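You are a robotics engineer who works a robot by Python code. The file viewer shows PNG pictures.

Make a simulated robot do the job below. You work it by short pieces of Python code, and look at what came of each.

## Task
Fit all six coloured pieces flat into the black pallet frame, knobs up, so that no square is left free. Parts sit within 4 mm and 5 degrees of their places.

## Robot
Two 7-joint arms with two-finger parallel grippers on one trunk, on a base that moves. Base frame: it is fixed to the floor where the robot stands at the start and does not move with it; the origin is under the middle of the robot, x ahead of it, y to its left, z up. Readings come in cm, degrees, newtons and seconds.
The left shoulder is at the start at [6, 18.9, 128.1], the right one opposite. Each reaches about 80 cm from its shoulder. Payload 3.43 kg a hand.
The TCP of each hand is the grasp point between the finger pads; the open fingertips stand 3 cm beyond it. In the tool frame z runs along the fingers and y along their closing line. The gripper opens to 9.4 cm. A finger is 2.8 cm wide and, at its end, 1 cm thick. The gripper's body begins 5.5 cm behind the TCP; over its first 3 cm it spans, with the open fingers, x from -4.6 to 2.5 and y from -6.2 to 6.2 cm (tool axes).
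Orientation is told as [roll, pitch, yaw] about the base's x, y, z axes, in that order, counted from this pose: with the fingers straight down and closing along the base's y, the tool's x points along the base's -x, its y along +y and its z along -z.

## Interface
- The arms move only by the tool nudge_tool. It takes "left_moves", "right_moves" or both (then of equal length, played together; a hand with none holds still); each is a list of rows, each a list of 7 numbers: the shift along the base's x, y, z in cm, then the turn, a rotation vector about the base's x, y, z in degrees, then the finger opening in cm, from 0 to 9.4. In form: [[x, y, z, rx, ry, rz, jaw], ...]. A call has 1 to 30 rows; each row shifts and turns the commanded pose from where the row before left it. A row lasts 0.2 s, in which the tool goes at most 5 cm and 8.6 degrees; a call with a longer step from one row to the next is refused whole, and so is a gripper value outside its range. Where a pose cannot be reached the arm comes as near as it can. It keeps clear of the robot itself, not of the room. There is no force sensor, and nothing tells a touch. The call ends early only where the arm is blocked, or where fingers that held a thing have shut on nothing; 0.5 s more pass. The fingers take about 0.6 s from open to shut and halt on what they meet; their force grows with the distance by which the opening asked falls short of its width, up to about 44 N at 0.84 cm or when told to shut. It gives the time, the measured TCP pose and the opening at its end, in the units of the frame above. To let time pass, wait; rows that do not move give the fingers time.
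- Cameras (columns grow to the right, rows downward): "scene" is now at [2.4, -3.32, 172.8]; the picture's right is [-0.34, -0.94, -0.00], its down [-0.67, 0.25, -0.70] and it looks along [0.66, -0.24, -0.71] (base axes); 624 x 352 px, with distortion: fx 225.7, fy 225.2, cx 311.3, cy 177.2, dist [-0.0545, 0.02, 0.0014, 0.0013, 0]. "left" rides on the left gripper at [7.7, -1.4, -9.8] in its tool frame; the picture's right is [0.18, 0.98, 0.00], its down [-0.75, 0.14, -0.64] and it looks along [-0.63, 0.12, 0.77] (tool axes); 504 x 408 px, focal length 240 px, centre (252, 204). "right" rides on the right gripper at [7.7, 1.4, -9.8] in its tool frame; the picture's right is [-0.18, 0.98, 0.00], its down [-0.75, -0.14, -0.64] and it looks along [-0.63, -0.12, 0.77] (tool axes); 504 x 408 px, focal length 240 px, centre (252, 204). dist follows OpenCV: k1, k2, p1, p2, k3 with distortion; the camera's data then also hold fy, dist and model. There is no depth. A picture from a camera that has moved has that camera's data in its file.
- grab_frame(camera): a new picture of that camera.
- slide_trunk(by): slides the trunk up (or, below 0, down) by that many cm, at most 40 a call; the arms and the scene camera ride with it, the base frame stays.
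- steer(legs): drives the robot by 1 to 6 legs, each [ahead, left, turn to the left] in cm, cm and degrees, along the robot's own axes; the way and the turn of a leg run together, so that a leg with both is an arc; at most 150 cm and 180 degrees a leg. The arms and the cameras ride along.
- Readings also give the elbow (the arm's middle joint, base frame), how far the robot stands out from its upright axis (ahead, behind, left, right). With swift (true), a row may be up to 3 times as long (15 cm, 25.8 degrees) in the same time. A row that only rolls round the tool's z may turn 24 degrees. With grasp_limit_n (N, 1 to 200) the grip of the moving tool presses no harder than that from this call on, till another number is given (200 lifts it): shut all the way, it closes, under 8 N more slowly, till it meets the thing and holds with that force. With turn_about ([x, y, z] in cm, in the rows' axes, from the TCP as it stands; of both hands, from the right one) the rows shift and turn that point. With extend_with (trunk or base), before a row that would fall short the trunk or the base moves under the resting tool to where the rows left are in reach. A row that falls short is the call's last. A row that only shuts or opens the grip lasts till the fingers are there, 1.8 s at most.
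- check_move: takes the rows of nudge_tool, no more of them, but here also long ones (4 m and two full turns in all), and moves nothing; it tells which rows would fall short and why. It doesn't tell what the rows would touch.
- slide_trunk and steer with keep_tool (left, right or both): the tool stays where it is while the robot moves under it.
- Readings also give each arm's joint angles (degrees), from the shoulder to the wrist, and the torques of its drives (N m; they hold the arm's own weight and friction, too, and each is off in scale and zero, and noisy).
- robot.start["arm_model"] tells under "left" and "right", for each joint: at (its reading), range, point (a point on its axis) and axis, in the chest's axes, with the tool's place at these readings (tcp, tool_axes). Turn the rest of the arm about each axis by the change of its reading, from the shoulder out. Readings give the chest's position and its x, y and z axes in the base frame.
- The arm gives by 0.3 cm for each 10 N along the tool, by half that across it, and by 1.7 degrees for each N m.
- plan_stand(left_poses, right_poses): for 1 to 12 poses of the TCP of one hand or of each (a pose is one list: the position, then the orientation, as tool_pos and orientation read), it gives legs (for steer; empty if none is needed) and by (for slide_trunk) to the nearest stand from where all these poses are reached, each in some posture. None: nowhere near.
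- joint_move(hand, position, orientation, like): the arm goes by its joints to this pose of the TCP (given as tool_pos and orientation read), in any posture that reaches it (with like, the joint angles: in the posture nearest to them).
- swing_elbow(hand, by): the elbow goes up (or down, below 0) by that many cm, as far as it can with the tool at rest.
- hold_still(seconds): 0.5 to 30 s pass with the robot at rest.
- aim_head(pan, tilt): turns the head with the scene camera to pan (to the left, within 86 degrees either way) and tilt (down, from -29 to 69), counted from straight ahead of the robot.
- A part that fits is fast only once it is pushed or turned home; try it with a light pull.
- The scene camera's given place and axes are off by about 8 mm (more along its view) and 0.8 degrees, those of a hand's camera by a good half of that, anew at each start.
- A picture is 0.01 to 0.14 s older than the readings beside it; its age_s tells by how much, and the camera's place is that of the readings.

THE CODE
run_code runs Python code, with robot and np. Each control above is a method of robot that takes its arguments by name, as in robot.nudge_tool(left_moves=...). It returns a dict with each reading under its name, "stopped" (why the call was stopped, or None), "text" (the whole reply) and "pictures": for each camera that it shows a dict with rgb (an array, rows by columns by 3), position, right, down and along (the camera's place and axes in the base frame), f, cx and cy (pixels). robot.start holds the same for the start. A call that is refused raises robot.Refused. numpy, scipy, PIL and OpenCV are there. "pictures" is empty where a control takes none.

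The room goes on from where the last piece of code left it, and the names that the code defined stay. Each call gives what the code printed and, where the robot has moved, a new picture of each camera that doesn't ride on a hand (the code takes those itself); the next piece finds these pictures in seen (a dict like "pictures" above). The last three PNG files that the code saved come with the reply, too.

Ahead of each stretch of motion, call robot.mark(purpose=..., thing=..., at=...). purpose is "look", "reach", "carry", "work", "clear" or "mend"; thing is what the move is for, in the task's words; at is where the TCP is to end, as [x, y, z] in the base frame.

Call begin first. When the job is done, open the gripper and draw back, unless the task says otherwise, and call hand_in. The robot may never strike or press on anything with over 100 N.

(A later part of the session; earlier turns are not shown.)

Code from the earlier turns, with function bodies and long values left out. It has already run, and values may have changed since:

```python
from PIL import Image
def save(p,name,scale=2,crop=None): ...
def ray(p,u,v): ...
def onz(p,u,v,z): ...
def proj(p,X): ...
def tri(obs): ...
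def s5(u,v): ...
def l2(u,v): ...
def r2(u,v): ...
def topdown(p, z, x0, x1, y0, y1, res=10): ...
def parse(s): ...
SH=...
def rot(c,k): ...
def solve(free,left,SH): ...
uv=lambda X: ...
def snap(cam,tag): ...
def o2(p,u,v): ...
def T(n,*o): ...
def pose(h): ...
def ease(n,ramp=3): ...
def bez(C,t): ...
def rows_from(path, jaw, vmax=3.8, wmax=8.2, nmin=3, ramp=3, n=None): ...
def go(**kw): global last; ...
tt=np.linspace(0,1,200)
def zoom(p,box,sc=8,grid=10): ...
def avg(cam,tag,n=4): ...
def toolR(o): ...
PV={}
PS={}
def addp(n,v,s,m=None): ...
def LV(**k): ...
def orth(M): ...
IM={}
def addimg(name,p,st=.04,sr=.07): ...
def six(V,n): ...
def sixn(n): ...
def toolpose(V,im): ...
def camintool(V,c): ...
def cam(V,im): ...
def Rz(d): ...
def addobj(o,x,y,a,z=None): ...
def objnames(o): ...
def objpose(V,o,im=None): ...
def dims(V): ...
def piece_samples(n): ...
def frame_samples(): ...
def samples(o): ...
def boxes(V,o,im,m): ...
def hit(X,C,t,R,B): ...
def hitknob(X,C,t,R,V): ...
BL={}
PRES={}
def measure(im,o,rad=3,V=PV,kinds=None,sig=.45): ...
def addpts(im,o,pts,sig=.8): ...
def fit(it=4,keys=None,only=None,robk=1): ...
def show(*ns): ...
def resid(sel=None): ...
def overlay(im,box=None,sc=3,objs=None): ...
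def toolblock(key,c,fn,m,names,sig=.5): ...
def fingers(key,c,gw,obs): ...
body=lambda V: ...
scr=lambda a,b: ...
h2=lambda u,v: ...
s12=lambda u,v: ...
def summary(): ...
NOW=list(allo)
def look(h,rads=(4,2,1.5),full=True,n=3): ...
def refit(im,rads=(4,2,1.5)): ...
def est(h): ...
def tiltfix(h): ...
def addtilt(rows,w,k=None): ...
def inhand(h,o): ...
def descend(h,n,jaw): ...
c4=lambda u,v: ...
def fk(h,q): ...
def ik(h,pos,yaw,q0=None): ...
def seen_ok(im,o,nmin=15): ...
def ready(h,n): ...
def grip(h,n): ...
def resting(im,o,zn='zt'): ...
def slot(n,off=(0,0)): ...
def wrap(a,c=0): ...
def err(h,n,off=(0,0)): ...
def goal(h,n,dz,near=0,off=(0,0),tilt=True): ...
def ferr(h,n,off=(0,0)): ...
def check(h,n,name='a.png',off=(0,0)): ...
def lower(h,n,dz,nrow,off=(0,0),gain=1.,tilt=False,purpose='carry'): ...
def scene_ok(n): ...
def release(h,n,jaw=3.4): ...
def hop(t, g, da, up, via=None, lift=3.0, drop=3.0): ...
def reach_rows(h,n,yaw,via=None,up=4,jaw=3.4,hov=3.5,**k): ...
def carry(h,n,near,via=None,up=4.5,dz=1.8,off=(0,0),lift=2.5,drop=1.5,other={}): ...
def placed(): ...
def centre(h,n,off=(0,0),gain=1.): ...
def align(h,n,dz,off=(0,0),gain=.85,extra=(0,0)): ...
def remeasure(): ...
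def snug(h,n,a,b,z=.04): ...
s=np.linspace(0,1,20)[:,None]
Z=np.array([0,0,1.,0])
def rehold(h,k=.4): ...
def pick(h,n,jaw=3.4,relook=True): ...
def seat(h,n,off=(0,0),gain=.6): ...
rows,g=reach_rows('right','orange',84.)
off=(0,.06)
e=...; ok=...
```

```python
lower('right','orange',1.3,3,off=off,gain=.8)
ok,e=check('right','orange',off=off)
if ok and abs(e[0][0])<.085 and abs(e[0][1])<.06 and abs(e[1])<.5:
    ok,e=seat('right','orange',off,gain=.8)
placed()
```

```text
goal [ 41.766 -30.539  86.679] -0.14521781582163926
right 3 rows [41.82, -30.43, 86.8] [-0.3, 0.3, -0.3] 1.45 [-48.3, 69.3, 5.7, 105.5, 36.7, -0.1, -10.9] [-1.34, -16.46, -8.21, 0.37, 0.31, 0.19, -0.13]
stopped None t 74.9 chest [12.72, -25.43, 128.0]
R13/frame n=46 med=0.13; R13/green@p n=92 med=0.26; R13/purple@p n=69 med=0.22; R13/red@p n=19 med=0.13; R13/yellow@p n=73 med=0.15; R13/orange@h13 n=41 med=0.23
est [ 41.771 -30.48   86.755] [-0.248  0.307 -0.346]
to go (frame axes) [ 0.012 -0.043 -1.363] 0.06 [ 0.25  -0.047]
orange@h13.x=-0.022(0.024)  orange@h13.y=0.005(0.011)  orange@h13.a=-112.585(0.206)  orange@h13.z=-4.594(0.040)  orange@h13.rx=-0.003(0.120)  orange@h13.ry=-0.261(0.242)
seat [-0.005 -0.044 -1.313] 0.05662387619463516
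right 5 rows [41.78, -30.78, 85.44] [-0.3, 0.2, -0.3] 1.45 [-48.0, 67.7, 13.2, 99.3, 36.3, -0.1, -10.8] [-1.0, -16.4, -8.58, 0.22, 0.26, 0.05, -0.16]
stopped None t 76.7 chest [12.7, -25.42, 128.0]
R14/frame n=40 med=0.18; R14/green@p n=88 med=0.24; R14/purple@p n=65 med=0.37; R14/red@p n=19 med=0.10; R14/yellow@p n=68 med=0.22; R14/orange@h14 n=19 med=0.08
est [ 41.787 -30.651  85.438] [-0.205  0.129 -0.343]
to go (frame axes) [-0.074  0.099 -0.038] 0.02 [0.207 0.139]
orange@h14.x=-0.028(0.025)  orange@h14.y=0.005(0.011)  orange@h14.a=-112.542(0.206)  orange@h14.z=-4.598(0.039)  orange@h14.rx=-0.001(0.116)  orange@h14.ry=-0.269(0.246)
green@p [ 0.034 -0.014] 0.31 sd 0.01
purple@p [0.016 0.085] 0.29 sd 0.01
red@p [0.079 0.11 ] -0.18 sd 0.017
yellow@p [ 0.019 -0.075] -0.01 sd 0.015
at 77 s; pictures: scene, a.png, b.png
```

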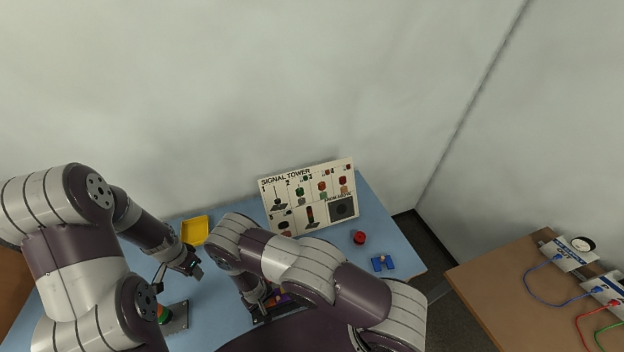

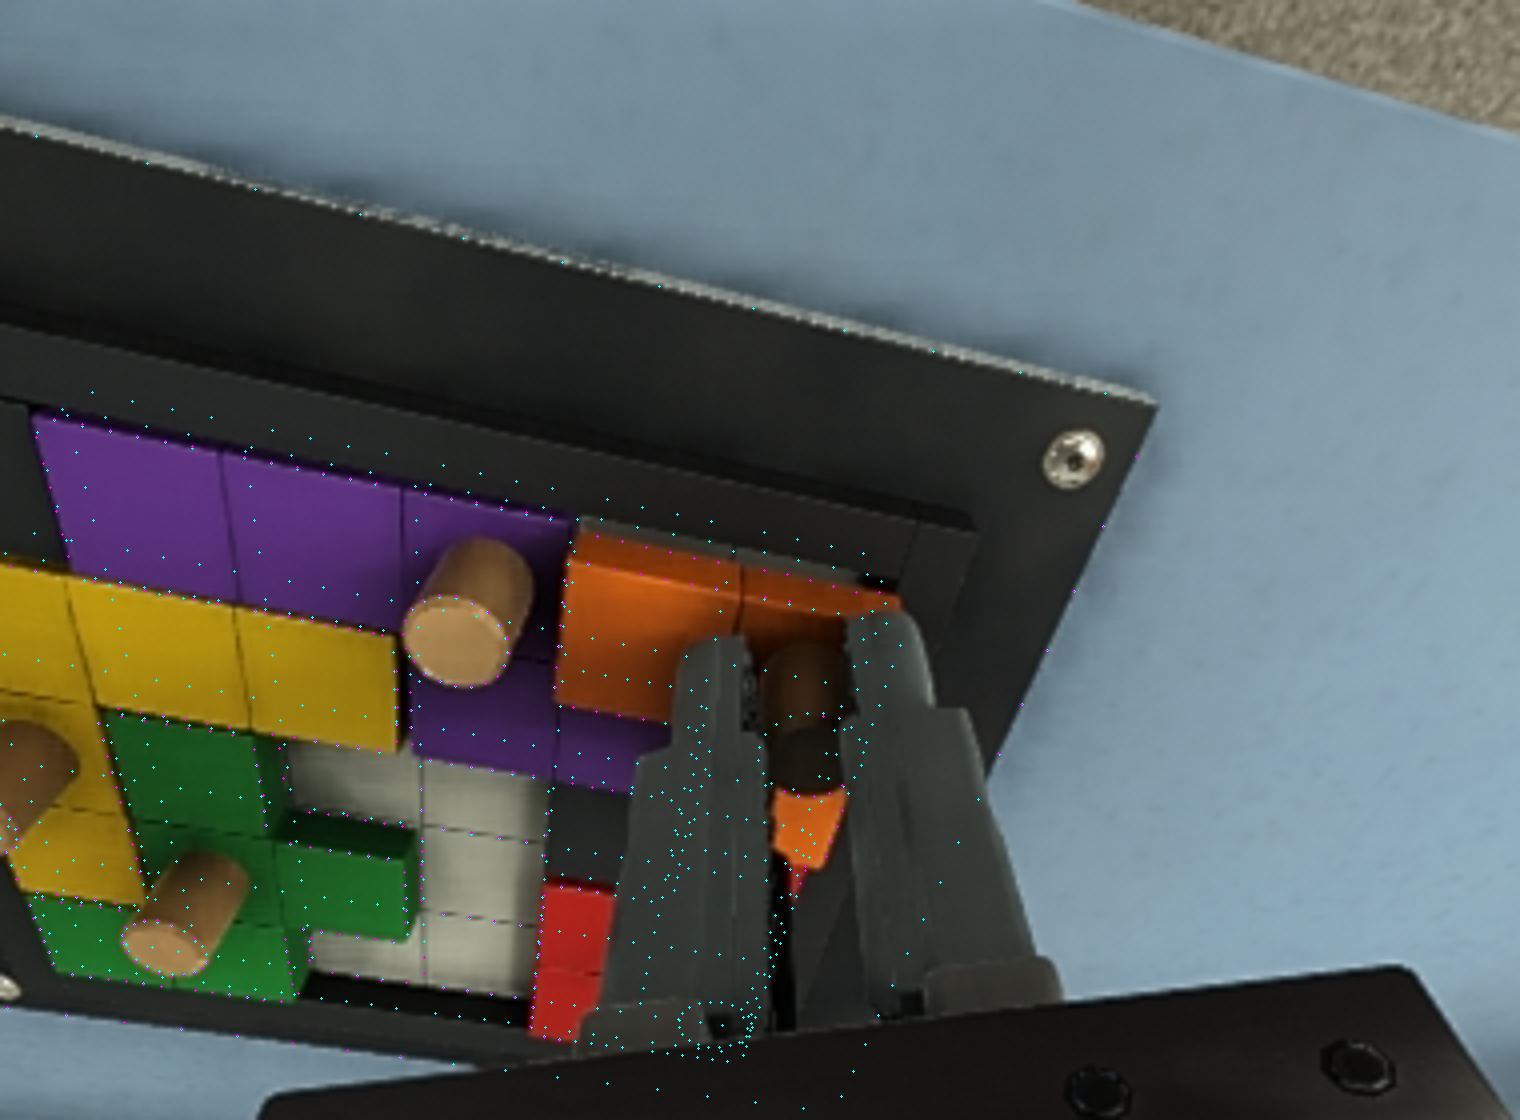

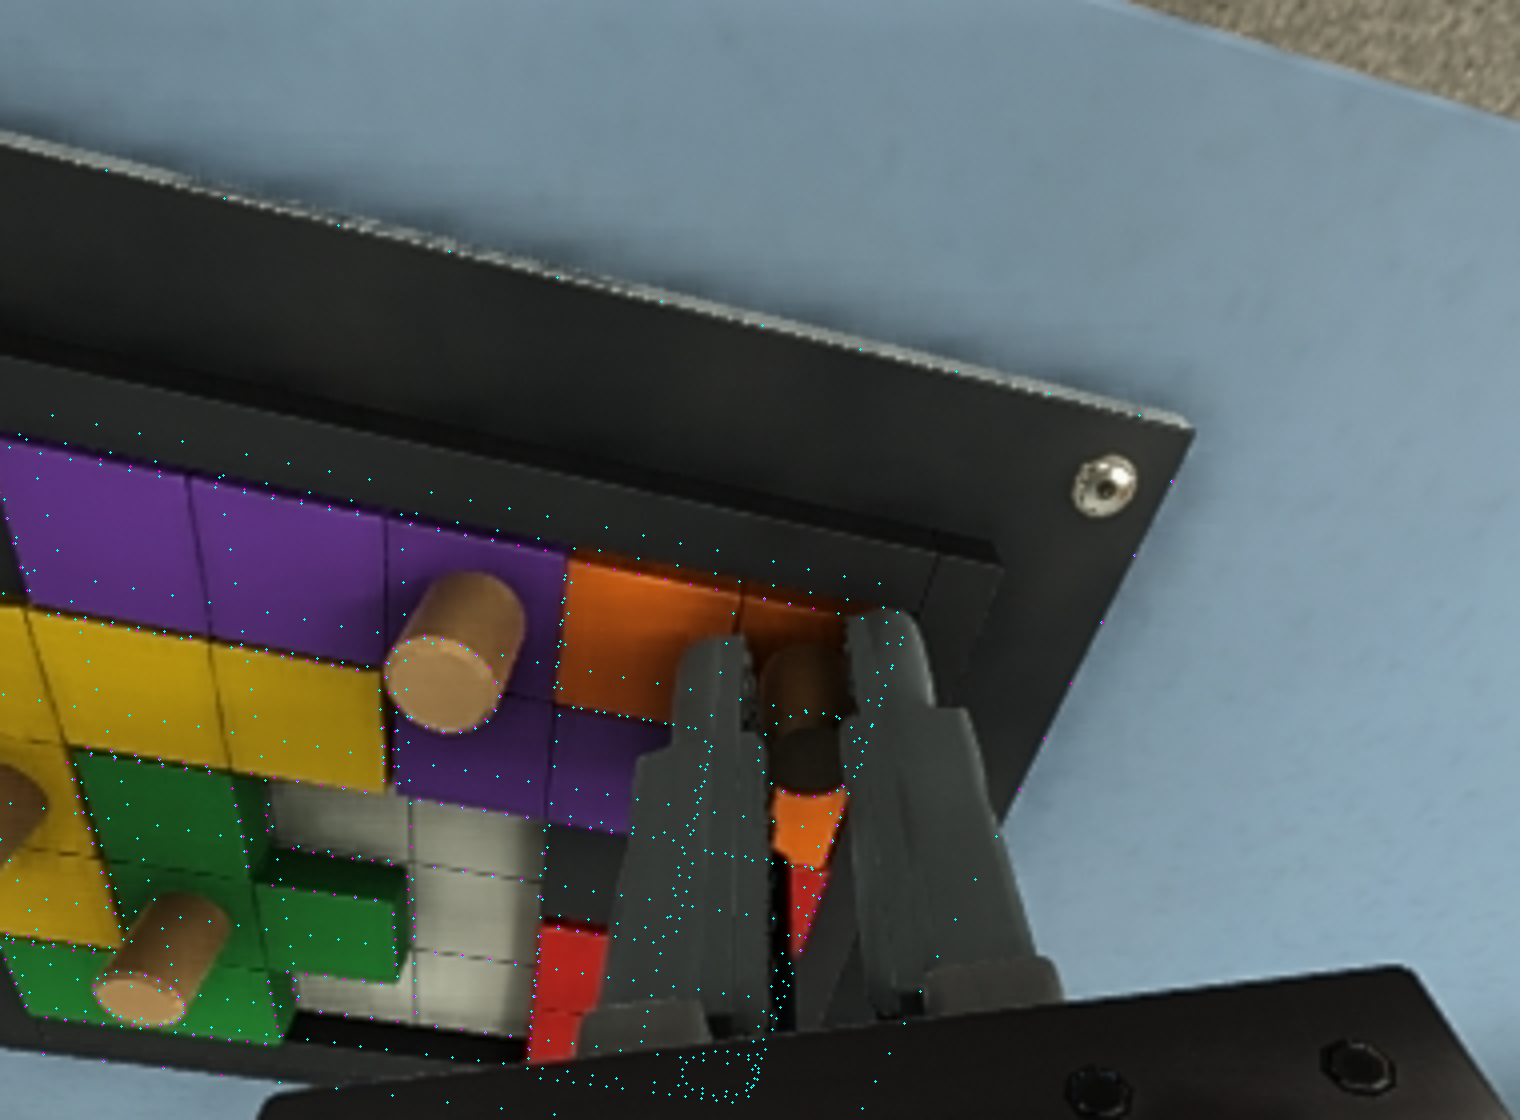

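```python
def renew(n):
    o=[x for x in NOW if x.startswith(n+'@p')][0];o2=o+'2';addobj(o2,PV[o+'.x'],PV[o+'.y'],PV[o+'.a'])
    for k,s_ in (('.x',.1),('.y',.1),('.a',1.)): PS[o2+k]=s_
    NOW[NOW.index(o)]=o2;return o,o2
o,o2=renew('purple');BL.pop(('R14',o));PRES['R14']=list(NOW);refit('R14',(2,1.5));placed()
rows,g=reach_rows('right','blue',-62.,via=(35,-55))
print(np.cumsum(np.array(rows)[:,[0,1,2,5]],0)[:5])
release('right','orange')
robot.mark(purpose='reach',thing='blue piece',at=g.round(2).tolist())
go(right_moves=rows)
off=(.02,0.)
if pick('right','blue'):
    ok,e=carry('right','blue',101,dz=2.0,up=4.8,lift=3,drop=2.5,off=off);placed()
```

```text
R14/frame n=40 med=0.16; R14/green@p n=88 med=0.23; R14/red@p n=19 med=0.09; R14/yellow@p n=65 med=0.13; R14/orange@h14 n=26 med=0.13; R14/purple@p2 n=55 med=0.34
green@p [ 0.035 -0.014] 0.31 sd 0.01
purple@p2 [0.028 0.04 ] 0.39 sd 0.019
red@p [0.078 0.106] -0.15 sd 0.017
yellow@p [ 0.027 -0.078] 0.03 sd 0.015
every row is in reach
[[  0.      0.      0.68    0.   ]
 [  0.      0.      2.492   0.   ]
 [ -0.521  -1.751   4.407  -2.239]
 [ -1.527  -4.909   5.141  -6.314]
 [ -2.604  -8.105   5.555 -10.472]]
right 1 rows [41.68, -30.78, 85.41] [-0.3, 0.3, -0.3] 3.39 [-48.0, 67.2, 14.3, 98.8, 36.3, -0.1, -10.8] [-1.74, -15.82, -8.11, 0.41, 0.35, 0.22, -0.07]
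stopped None t 77.3 chest [12.72, -25.45, 127.99]
right 19 rows [22.88, -76.9, 88.19] [0.0, 0.0, -61.9] 3.39 [46.1, 61.1, 16.5, 102.0, 11.6, 0.3, -18.6] [-1.45, -15.43, -8.2, 0.33, 0.27, 0.24, -0.09]
stopped None t 81.5 chest [12.67, -25.59, 128.1]
R15/blue@t n=80 med=0.16
est [ 22.876 -76.977  88.085] [ -0.02   -0.036 -61.94 ] goal [ 22.956 -76.681  84.605]
right 4 rows [22.81, -76.63, 84.6] [0.0, 0.2, -62.1] 3.39 [45.9, 63.1, 25.1, 92.0, 10.2, -0.2, -17.0] [-1.87, -16.02, -8.67, 0.34, 0.32, 0.26, -0.08]
stopped None t 83.5 chest [12.65, -25.59, 128.1]
R16/blue@t n=80 med=0.23
est [ 22.844 -76.616  84.531] [ -0.064   0.159 -62.003] piece in hand (array([ 0.134,  0.078, -4.524]), np.float64(28.342171443278442), array([ 0.064, -0.159]))
right 1 rows [22.95, -76.46, 84.6] [0.0, 0.2, -62.1] 1.46 [45.8, 62.9, 25.6, 91.6, 9.8, 0.0, -16.5] [-1.13, -16.15, -7.57, 0.1, 0.28, 0.24, -0.18]
stopped None t 84.8 chest [12.66, -25.61, 128.1]
R17/blue@h n=70 med=0.14
blue@h.x=0.184(0.035)  blue@h.y=0.011(0.023)  blue@h.a=28.429(0.322)  blue@h.z=-4.521(0.049)  blue@h.rx=-0.047(0.296)  blue@h.ry=-0.446(0.528)
est [ 22.916 -76.608  84.485] [ -0.05    0.228 -62.025]
blue@h.x=0.165(0.026)  blue@h.y=0.017(0.022)  blue@h.a=28.474(0.307)  blue@h.z=-4.500(0.040)  blue@h.rx=0.004(0.155)  blue@h.ry=-0.279(0.266)
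every row is in reach goal [ 47.179 -39.134  87.299] 38.65478524406625 19
right 19 rows [47.04, -39.05, 87.47] [0.2, 0.0, 38.6] 1.46 [-32.4, 60.2, 23.4, 89.1, 1.5, 7.2, -30.6] [-1.51, -16.67, -9.18, -0.22, 0.25, 0.23, -0.1]
stopped None t 89.6 chest [12.71, -25.51, 128.23]
R18/frame n=31 med=0.04; R18/green@p n=61 med=0.16; R18/purple@p2 n=51 med=0.21; R18/red@p n=18 med=0.03; R18/yellow@p n=62 med=0.22; R18/orange@p n=34 med=0.09; R18/blue@h18 n=59 med=0.23
est [ 47.124 -39.072  87.376] [ 0.226 -0.075 38.619]
to go (frame axes) [ 0.071 -0.076 -2.069] -0.04 [-0.42   0.189]
blue@h18.x=0.173(0.023)  blue@h18.y=0.015(0.017)  blue@h18.a=28.553(0.232)  blue@h18.z=-4.506(0.038)  blue@h18.rx=-0.016(0.126)  blue@h18.ry=-0.335(0.277)
green@p [ 0.034 -0.014] 0.28 sd 0.01
purple@p2 [-0.002  0.033] -0.18 sd 0.013
red@p [0.073 0.103] -0.09 sd 0.016
yellow@p [ 0.015 -0.059] 0.07 sd 0.012
orange@p [ 0.075 -0.039] -0.45 sd 0.016
at 90 s; pictures: scene, b.png, a.png
```

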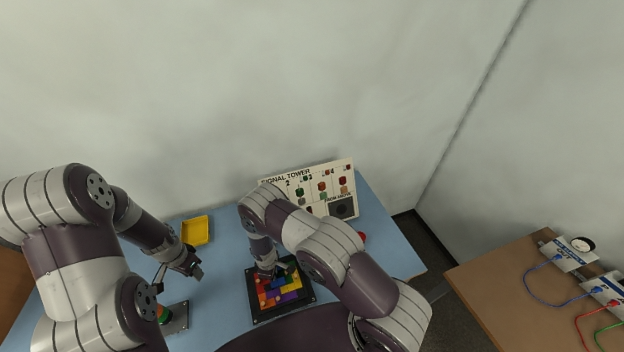

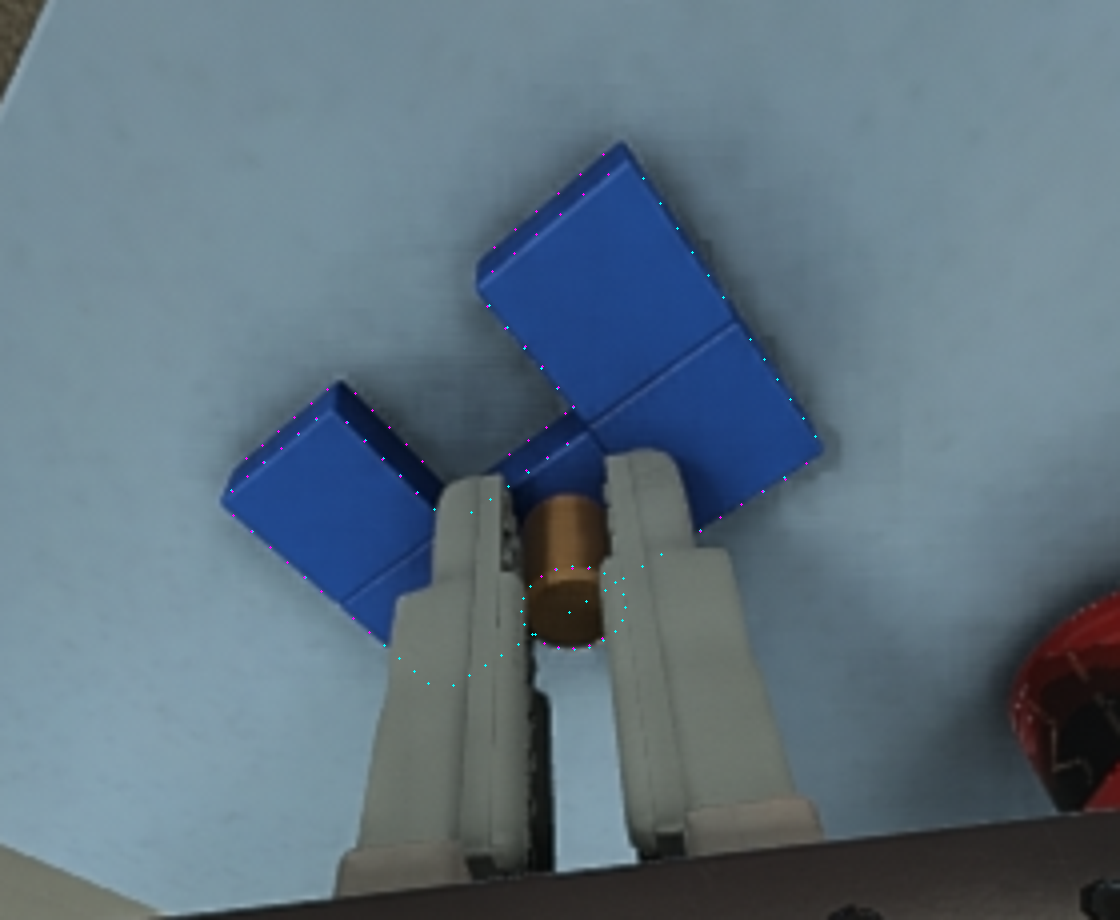

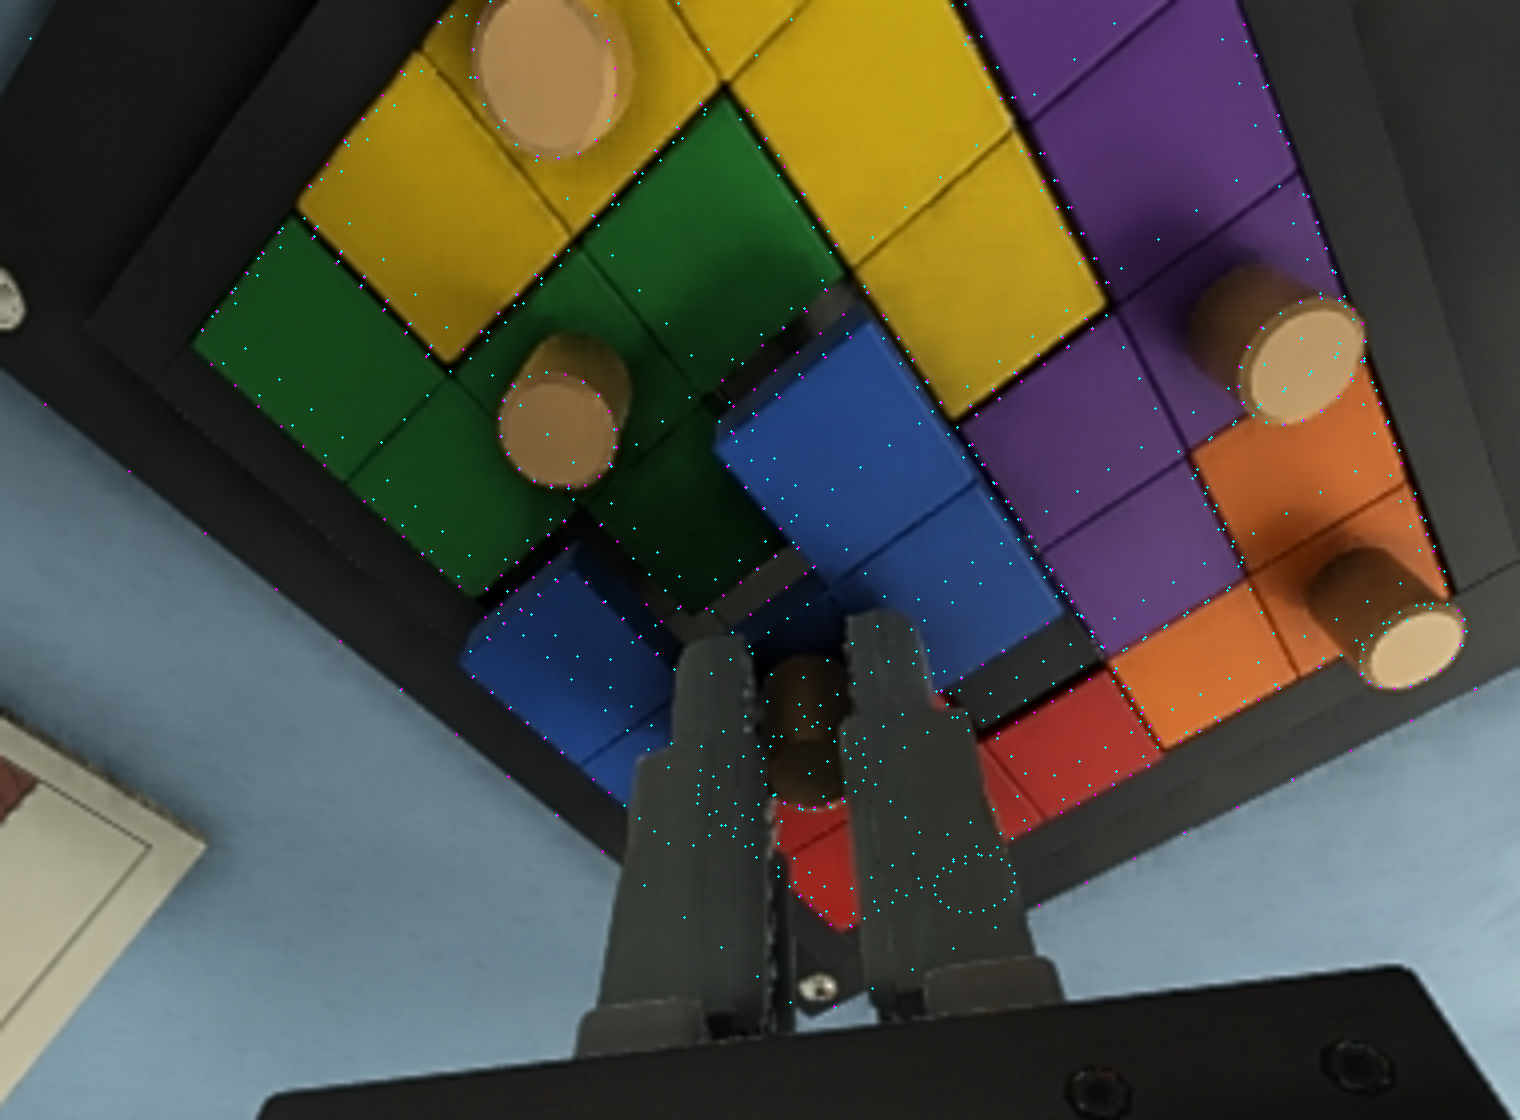

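```python
off=(.02,.01)
lower('right','blue',1.3,3,off=off,gain=.35)
ok,e=check('right','blue',off=off)
if ok and np.abs(e[0][:2]).max()<.075 and abs(e[1])<.45:
    ok,e=seat('right','blue',off,gain=.7)
placed()
```

```text
goal [ 47.164 -39.16   86.607] 38.603661016193094
right 3 rows [47.28, -39.06, 86.65] [0.2, 0.0, 38.6] 1.46 [-32.3, 61.7, 23.3, 87.8, 1.5, 7.2, -30.7] [-1.24, -16.84, -8.79, -0.11, 0.26, 0.14, -0.05]
stopped None t 90.5 chest [12.71, -25.5, 128.24]
R19/frame n=31 med=0.04; R19/green@p n=62 med=0.11; R19/purple@p2 n=58 med=0.11; R19/red@p n=19 med=0.03; R19/yellow@p n=61 med=0.16; R19/orange@p n=40 med=0.07; R19/blue@h19 n=54 med=0.17
est [ 47.227 -39.094  86.607] [ 0.201 -0.033 38.612]
to go (frame axes) [-0.038 -0.082 -1.288] -0.08 [-0.415  0.237]
blue@h19.x=0.179(0.022)  blue@h19.y=0.013(0.015)  blue@h19.a=28.600(0.200)  blue@h19.z=-4.515(0.036)  blue@h19.rx=-0.025(0.115)  blue@h19.ry=-0.412(0.283)
green@p [ 0.033 -0.015] 0.27 sd 0.009
purple@p2 [0.002 0.03 ] -0.34 sd 0.011
red@p [0.071 0.1  ] -0.06 sd 0.015
yellow@p [ 0.012 -0.053] 0.05 sd 0.011
orange@p [ 0.076 -0.044] -0.43 sd 0.013
at 91 s; pictures: scene, a.png
```

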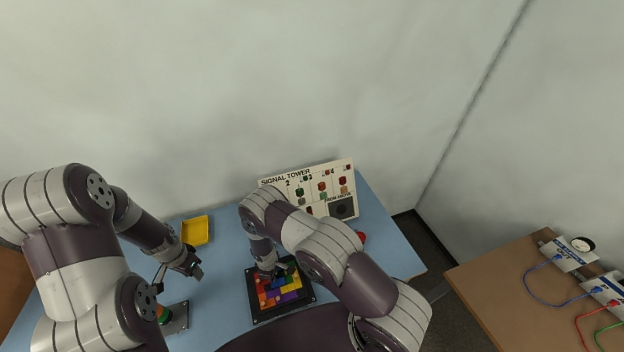

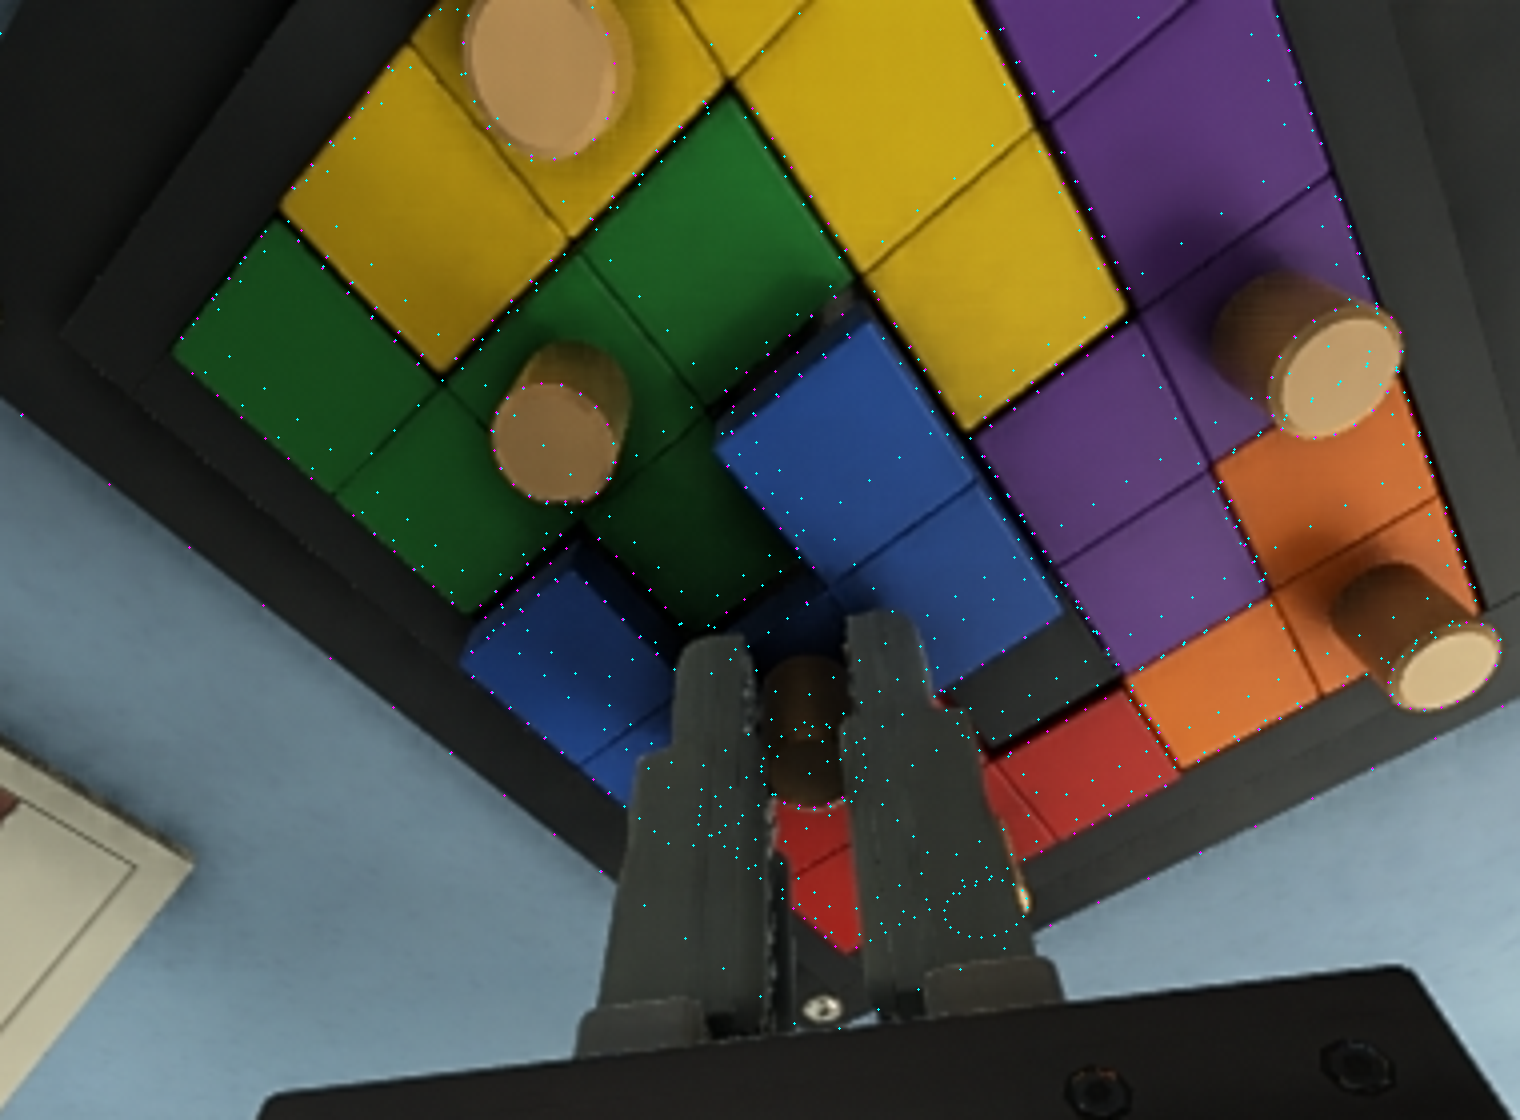

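```python
ok,e=seat('right','blue',off,gain=.85);placed()
```

```text
seat [-0.067 -0.061 -1.238] -0.0832062919610621
right 5 rows [47.04, -39.15, 85.3] [0.2, 0.1, 38.6] 1.46 [-32.3, 63.9, 23.5, 86.2, 0.9, 6.4, -30.0] [-1.7, -16.36, -8.27, 0.01, 0.4, 0.13, -0.14]
stopped None t 91.8 chest [12.71, -25.51, 128.24]
R20/frame n=29 med=0.06; R20/green@p n=56 med=0.12; R20/purple@p2 n=57 med=0.20; R20/red@p n=19 med=0.04; R20/yellow@p n=64 med=0.16; R20/orange@p n=42 med=0.11; R20/blue@h20 n=31 med=0.12
est [ 47.07  -39.168  85.329] [ 0.174  0.052 38.57 ]
to go (frame axes) [0.07  0.058 0.002] -0.04 [-0.396  0.234]
blue@h20.x=0.179(0.023)  blue@h20.y=0.006(0.014)  blue@h20.a=28.598(0.197)  blue@h20.z=-4.527(0.035)  blue@h20.rx=-0.010(0.110)  blue@h20.ry=-0.482(0.284)
green@p [ 0.031 -0.015] 0.25 sd 0.009
purple@p2 [0.002 0.024] -0.33 sd 0.011
red@p [0.072 0.098] -0.03 sd 0.014
yellow@p [ 0.015 -0.05 ] 0.11 sd 0.011
orange@p [ 0.08  -0.044] -0.42 sd 0.012
at 92 s; pictures: scene, b.png
```

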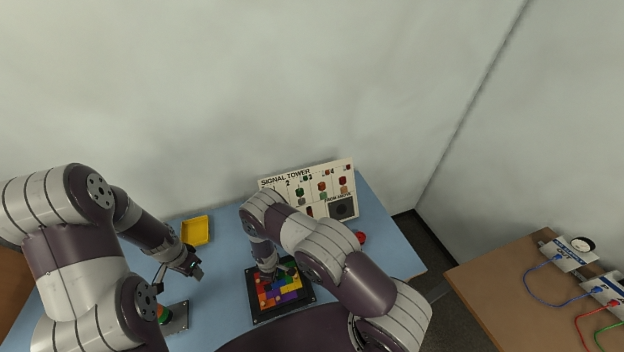

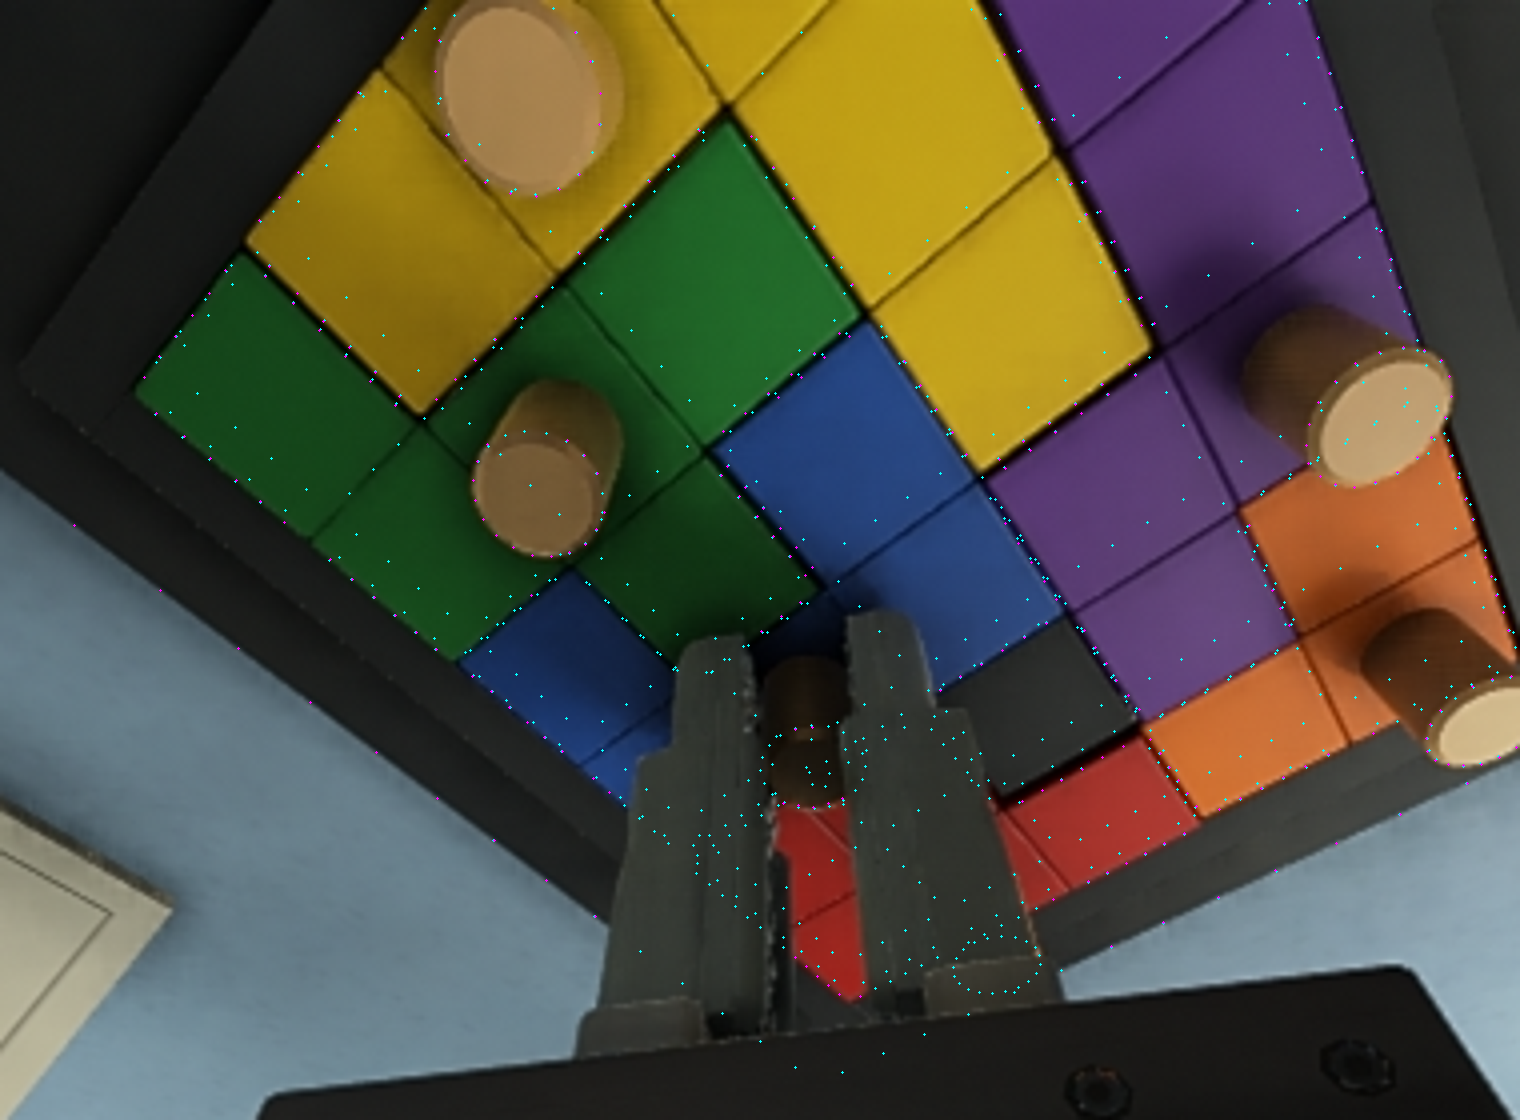

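```python
tr,er=est('right');a=np.array([*tr,0.])
pr=np.vstack([(a+3*s*Z)[:-1],bez([a+3*Z,a+12*Z,[37,-58,102,0]],tt)])
jw=np.r_[np.full(19,3.4),np.interp(tt,[0,.15,.9,1],[3.4,3.4,9.4,9.4])]
rr=rows_from(pr,jw)
c=robot.check_move(right_moves=rr)['text'];print(c);assert 'every row' in c
release('right','blue')
robot.mark(purpose='clear',thing='blue piece',at=[37,-58,102])
go(right_moves=rr)
for n in SH: renew(n)
ir=look('right');il=look('left');placed()
Image.fromarray(zoom(IM[ir],(140,60,420,270),5,0)).save('a.png');Image.fromarray(zoom(IM[il],(0,20,260,260),4,0)).save('b.png')
S9=snap('scene','');addimg('S9',S9)
Image.fromarray(np.hstack([topdown(cam(PV,'S2'),81,10,100,-90,10,7),topdown(cam(PV,'S9'),81,10,100,-90,10,7)])).save('c.png')
```

```text
every row is in reach
right 1 rows [47.1, -39.2, 85.04] [0.2, 0.2, 38.6] 3.37 [-32.2, 64.1, 23.4, 86.0, 0.8, 6.6, -30.0] [-1.57, -17.28, -8.65, 0.1, 0.37, 0.13, -0.16]
stopped None t 92.6 chest [12.73, -25.51, 128.23]
right 11 rows [37.06, -57.9, 102.14] [0.2, -0.2, 38.8] 9.17 [3.1, 26.3, 27.4, 118.3, 1.8, 8.0, -66.5] [-1.6, -12.18, -8.52, -0.37, 0.27, 0.16, -0.1]
stopped None t 95.5 chest [12.59, -25.65, 128.12]
R21/frame n=36 med=0.08; R21/green@p2 n=49 med=0.10; R21/purple@p22 n=8 med=0.08; R21/red@p2 n=47 med=0.09; R21/yellow@p2 n=50 med=0.19; R21/blue@p2 n=46 med=0.17
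L29/frame n=34 med=0.13; L29/green@p2 n=44 med=0.15; L29/purple@p22 n=61 med=0.11; L29/red@p2 n=68 med=0.23; L29/yellow@p2 n=73 med=0.15; L29/orange@p2 n=62 med=0.11; L29/blue@p2 n=58 med=0.18
green@p2 [ 0.027 -0.015] -0.05 sd 0.023
purple@p22 [-0.028 -0.024] -0.33 sd 0.022
red@p2 [0.076 0.071] -0.0 sd 0.024
yellow@p2 [-0.004 -0.055] 0.14 sd 0.023
orange@p2 [ 0.059 -0.052] -0.43 sd 0.023
blue@p2 [-0.064 -0.066] -0.33 sd 0.023
at 96 s; pictures: scene, a.png, b.png, c.png
```

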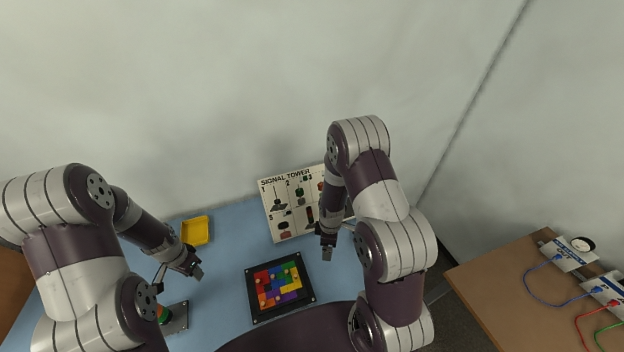

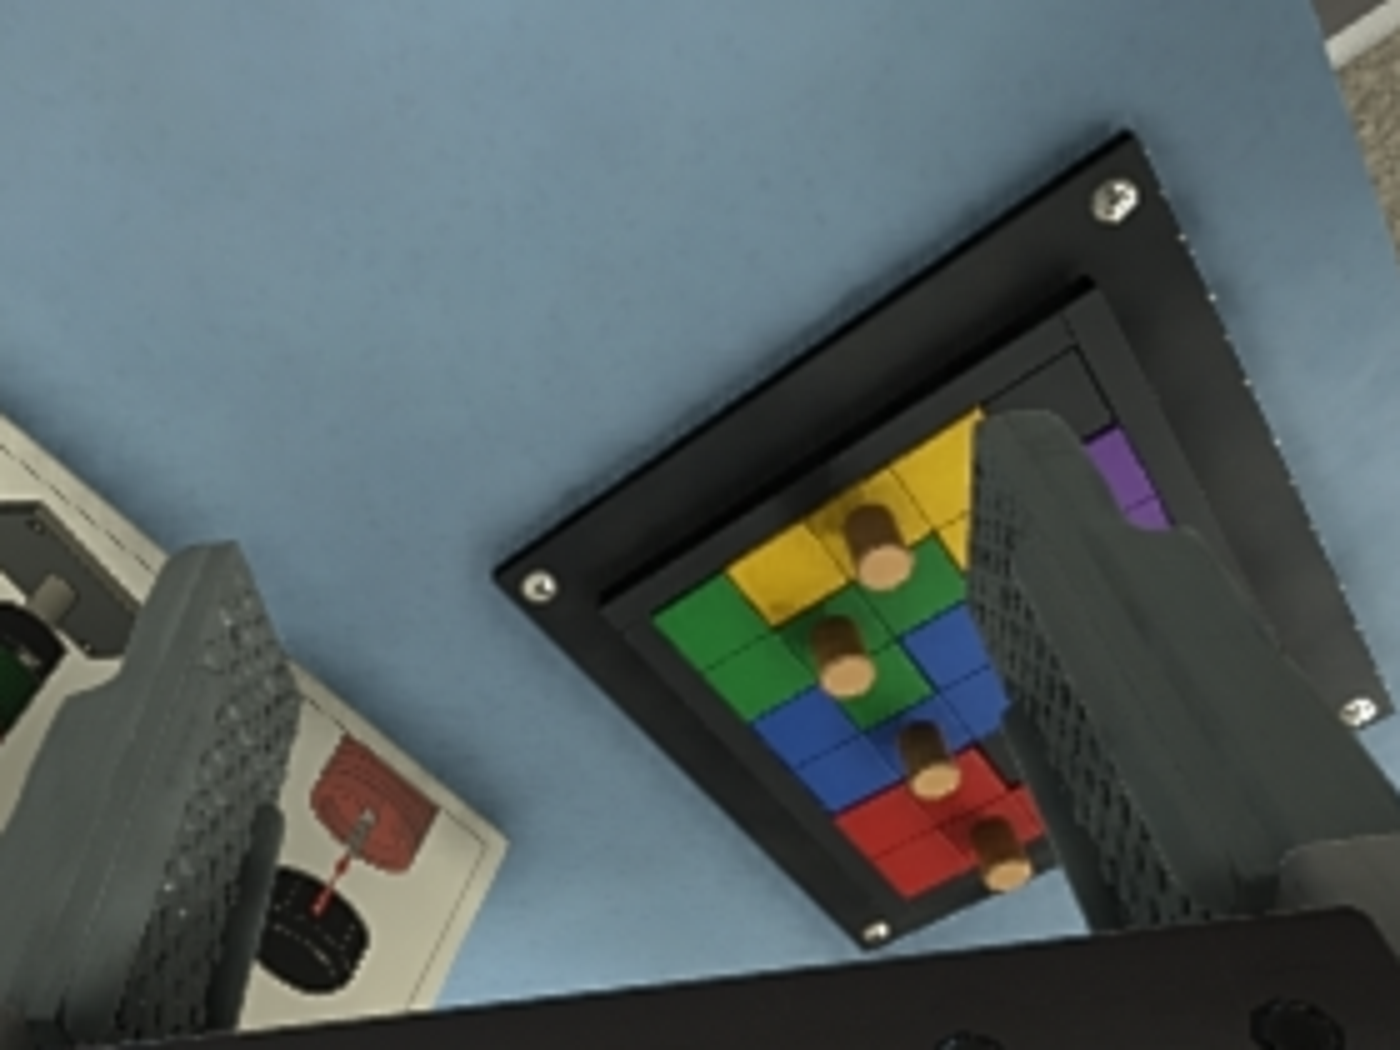

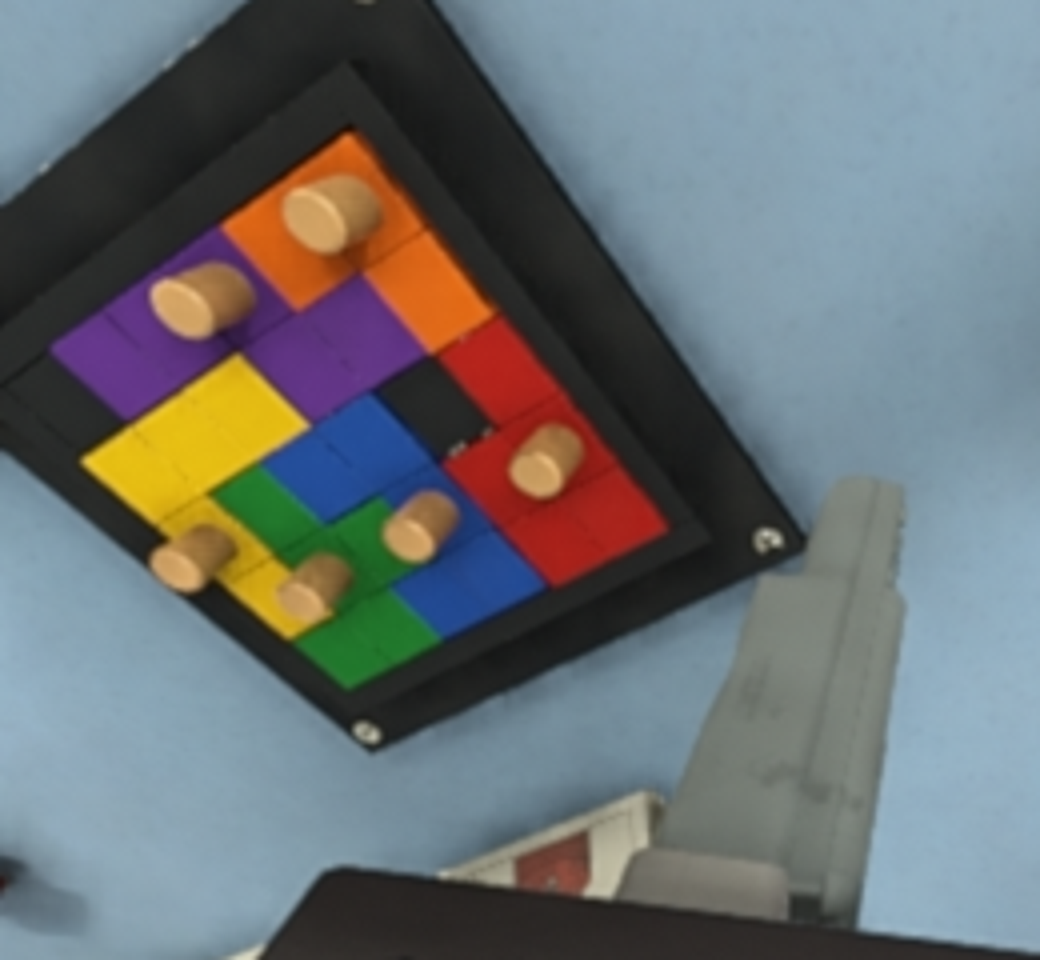

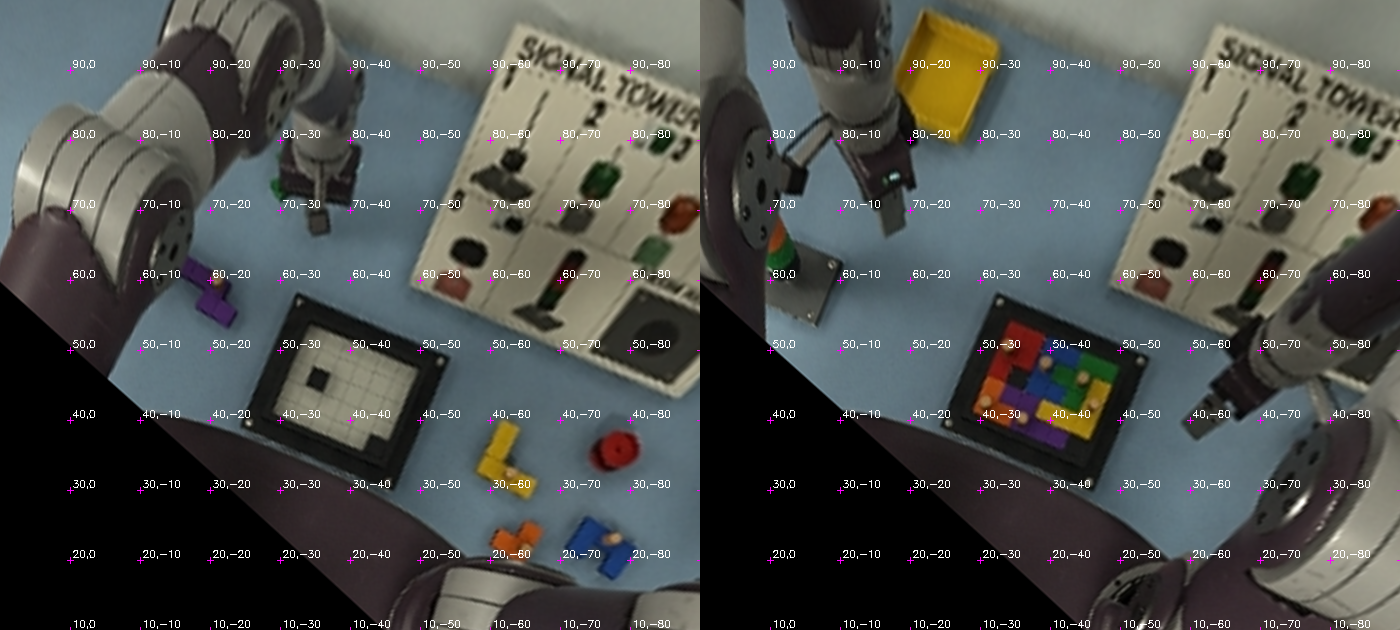

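Request:
hand_in()

```text
Handed in.
```

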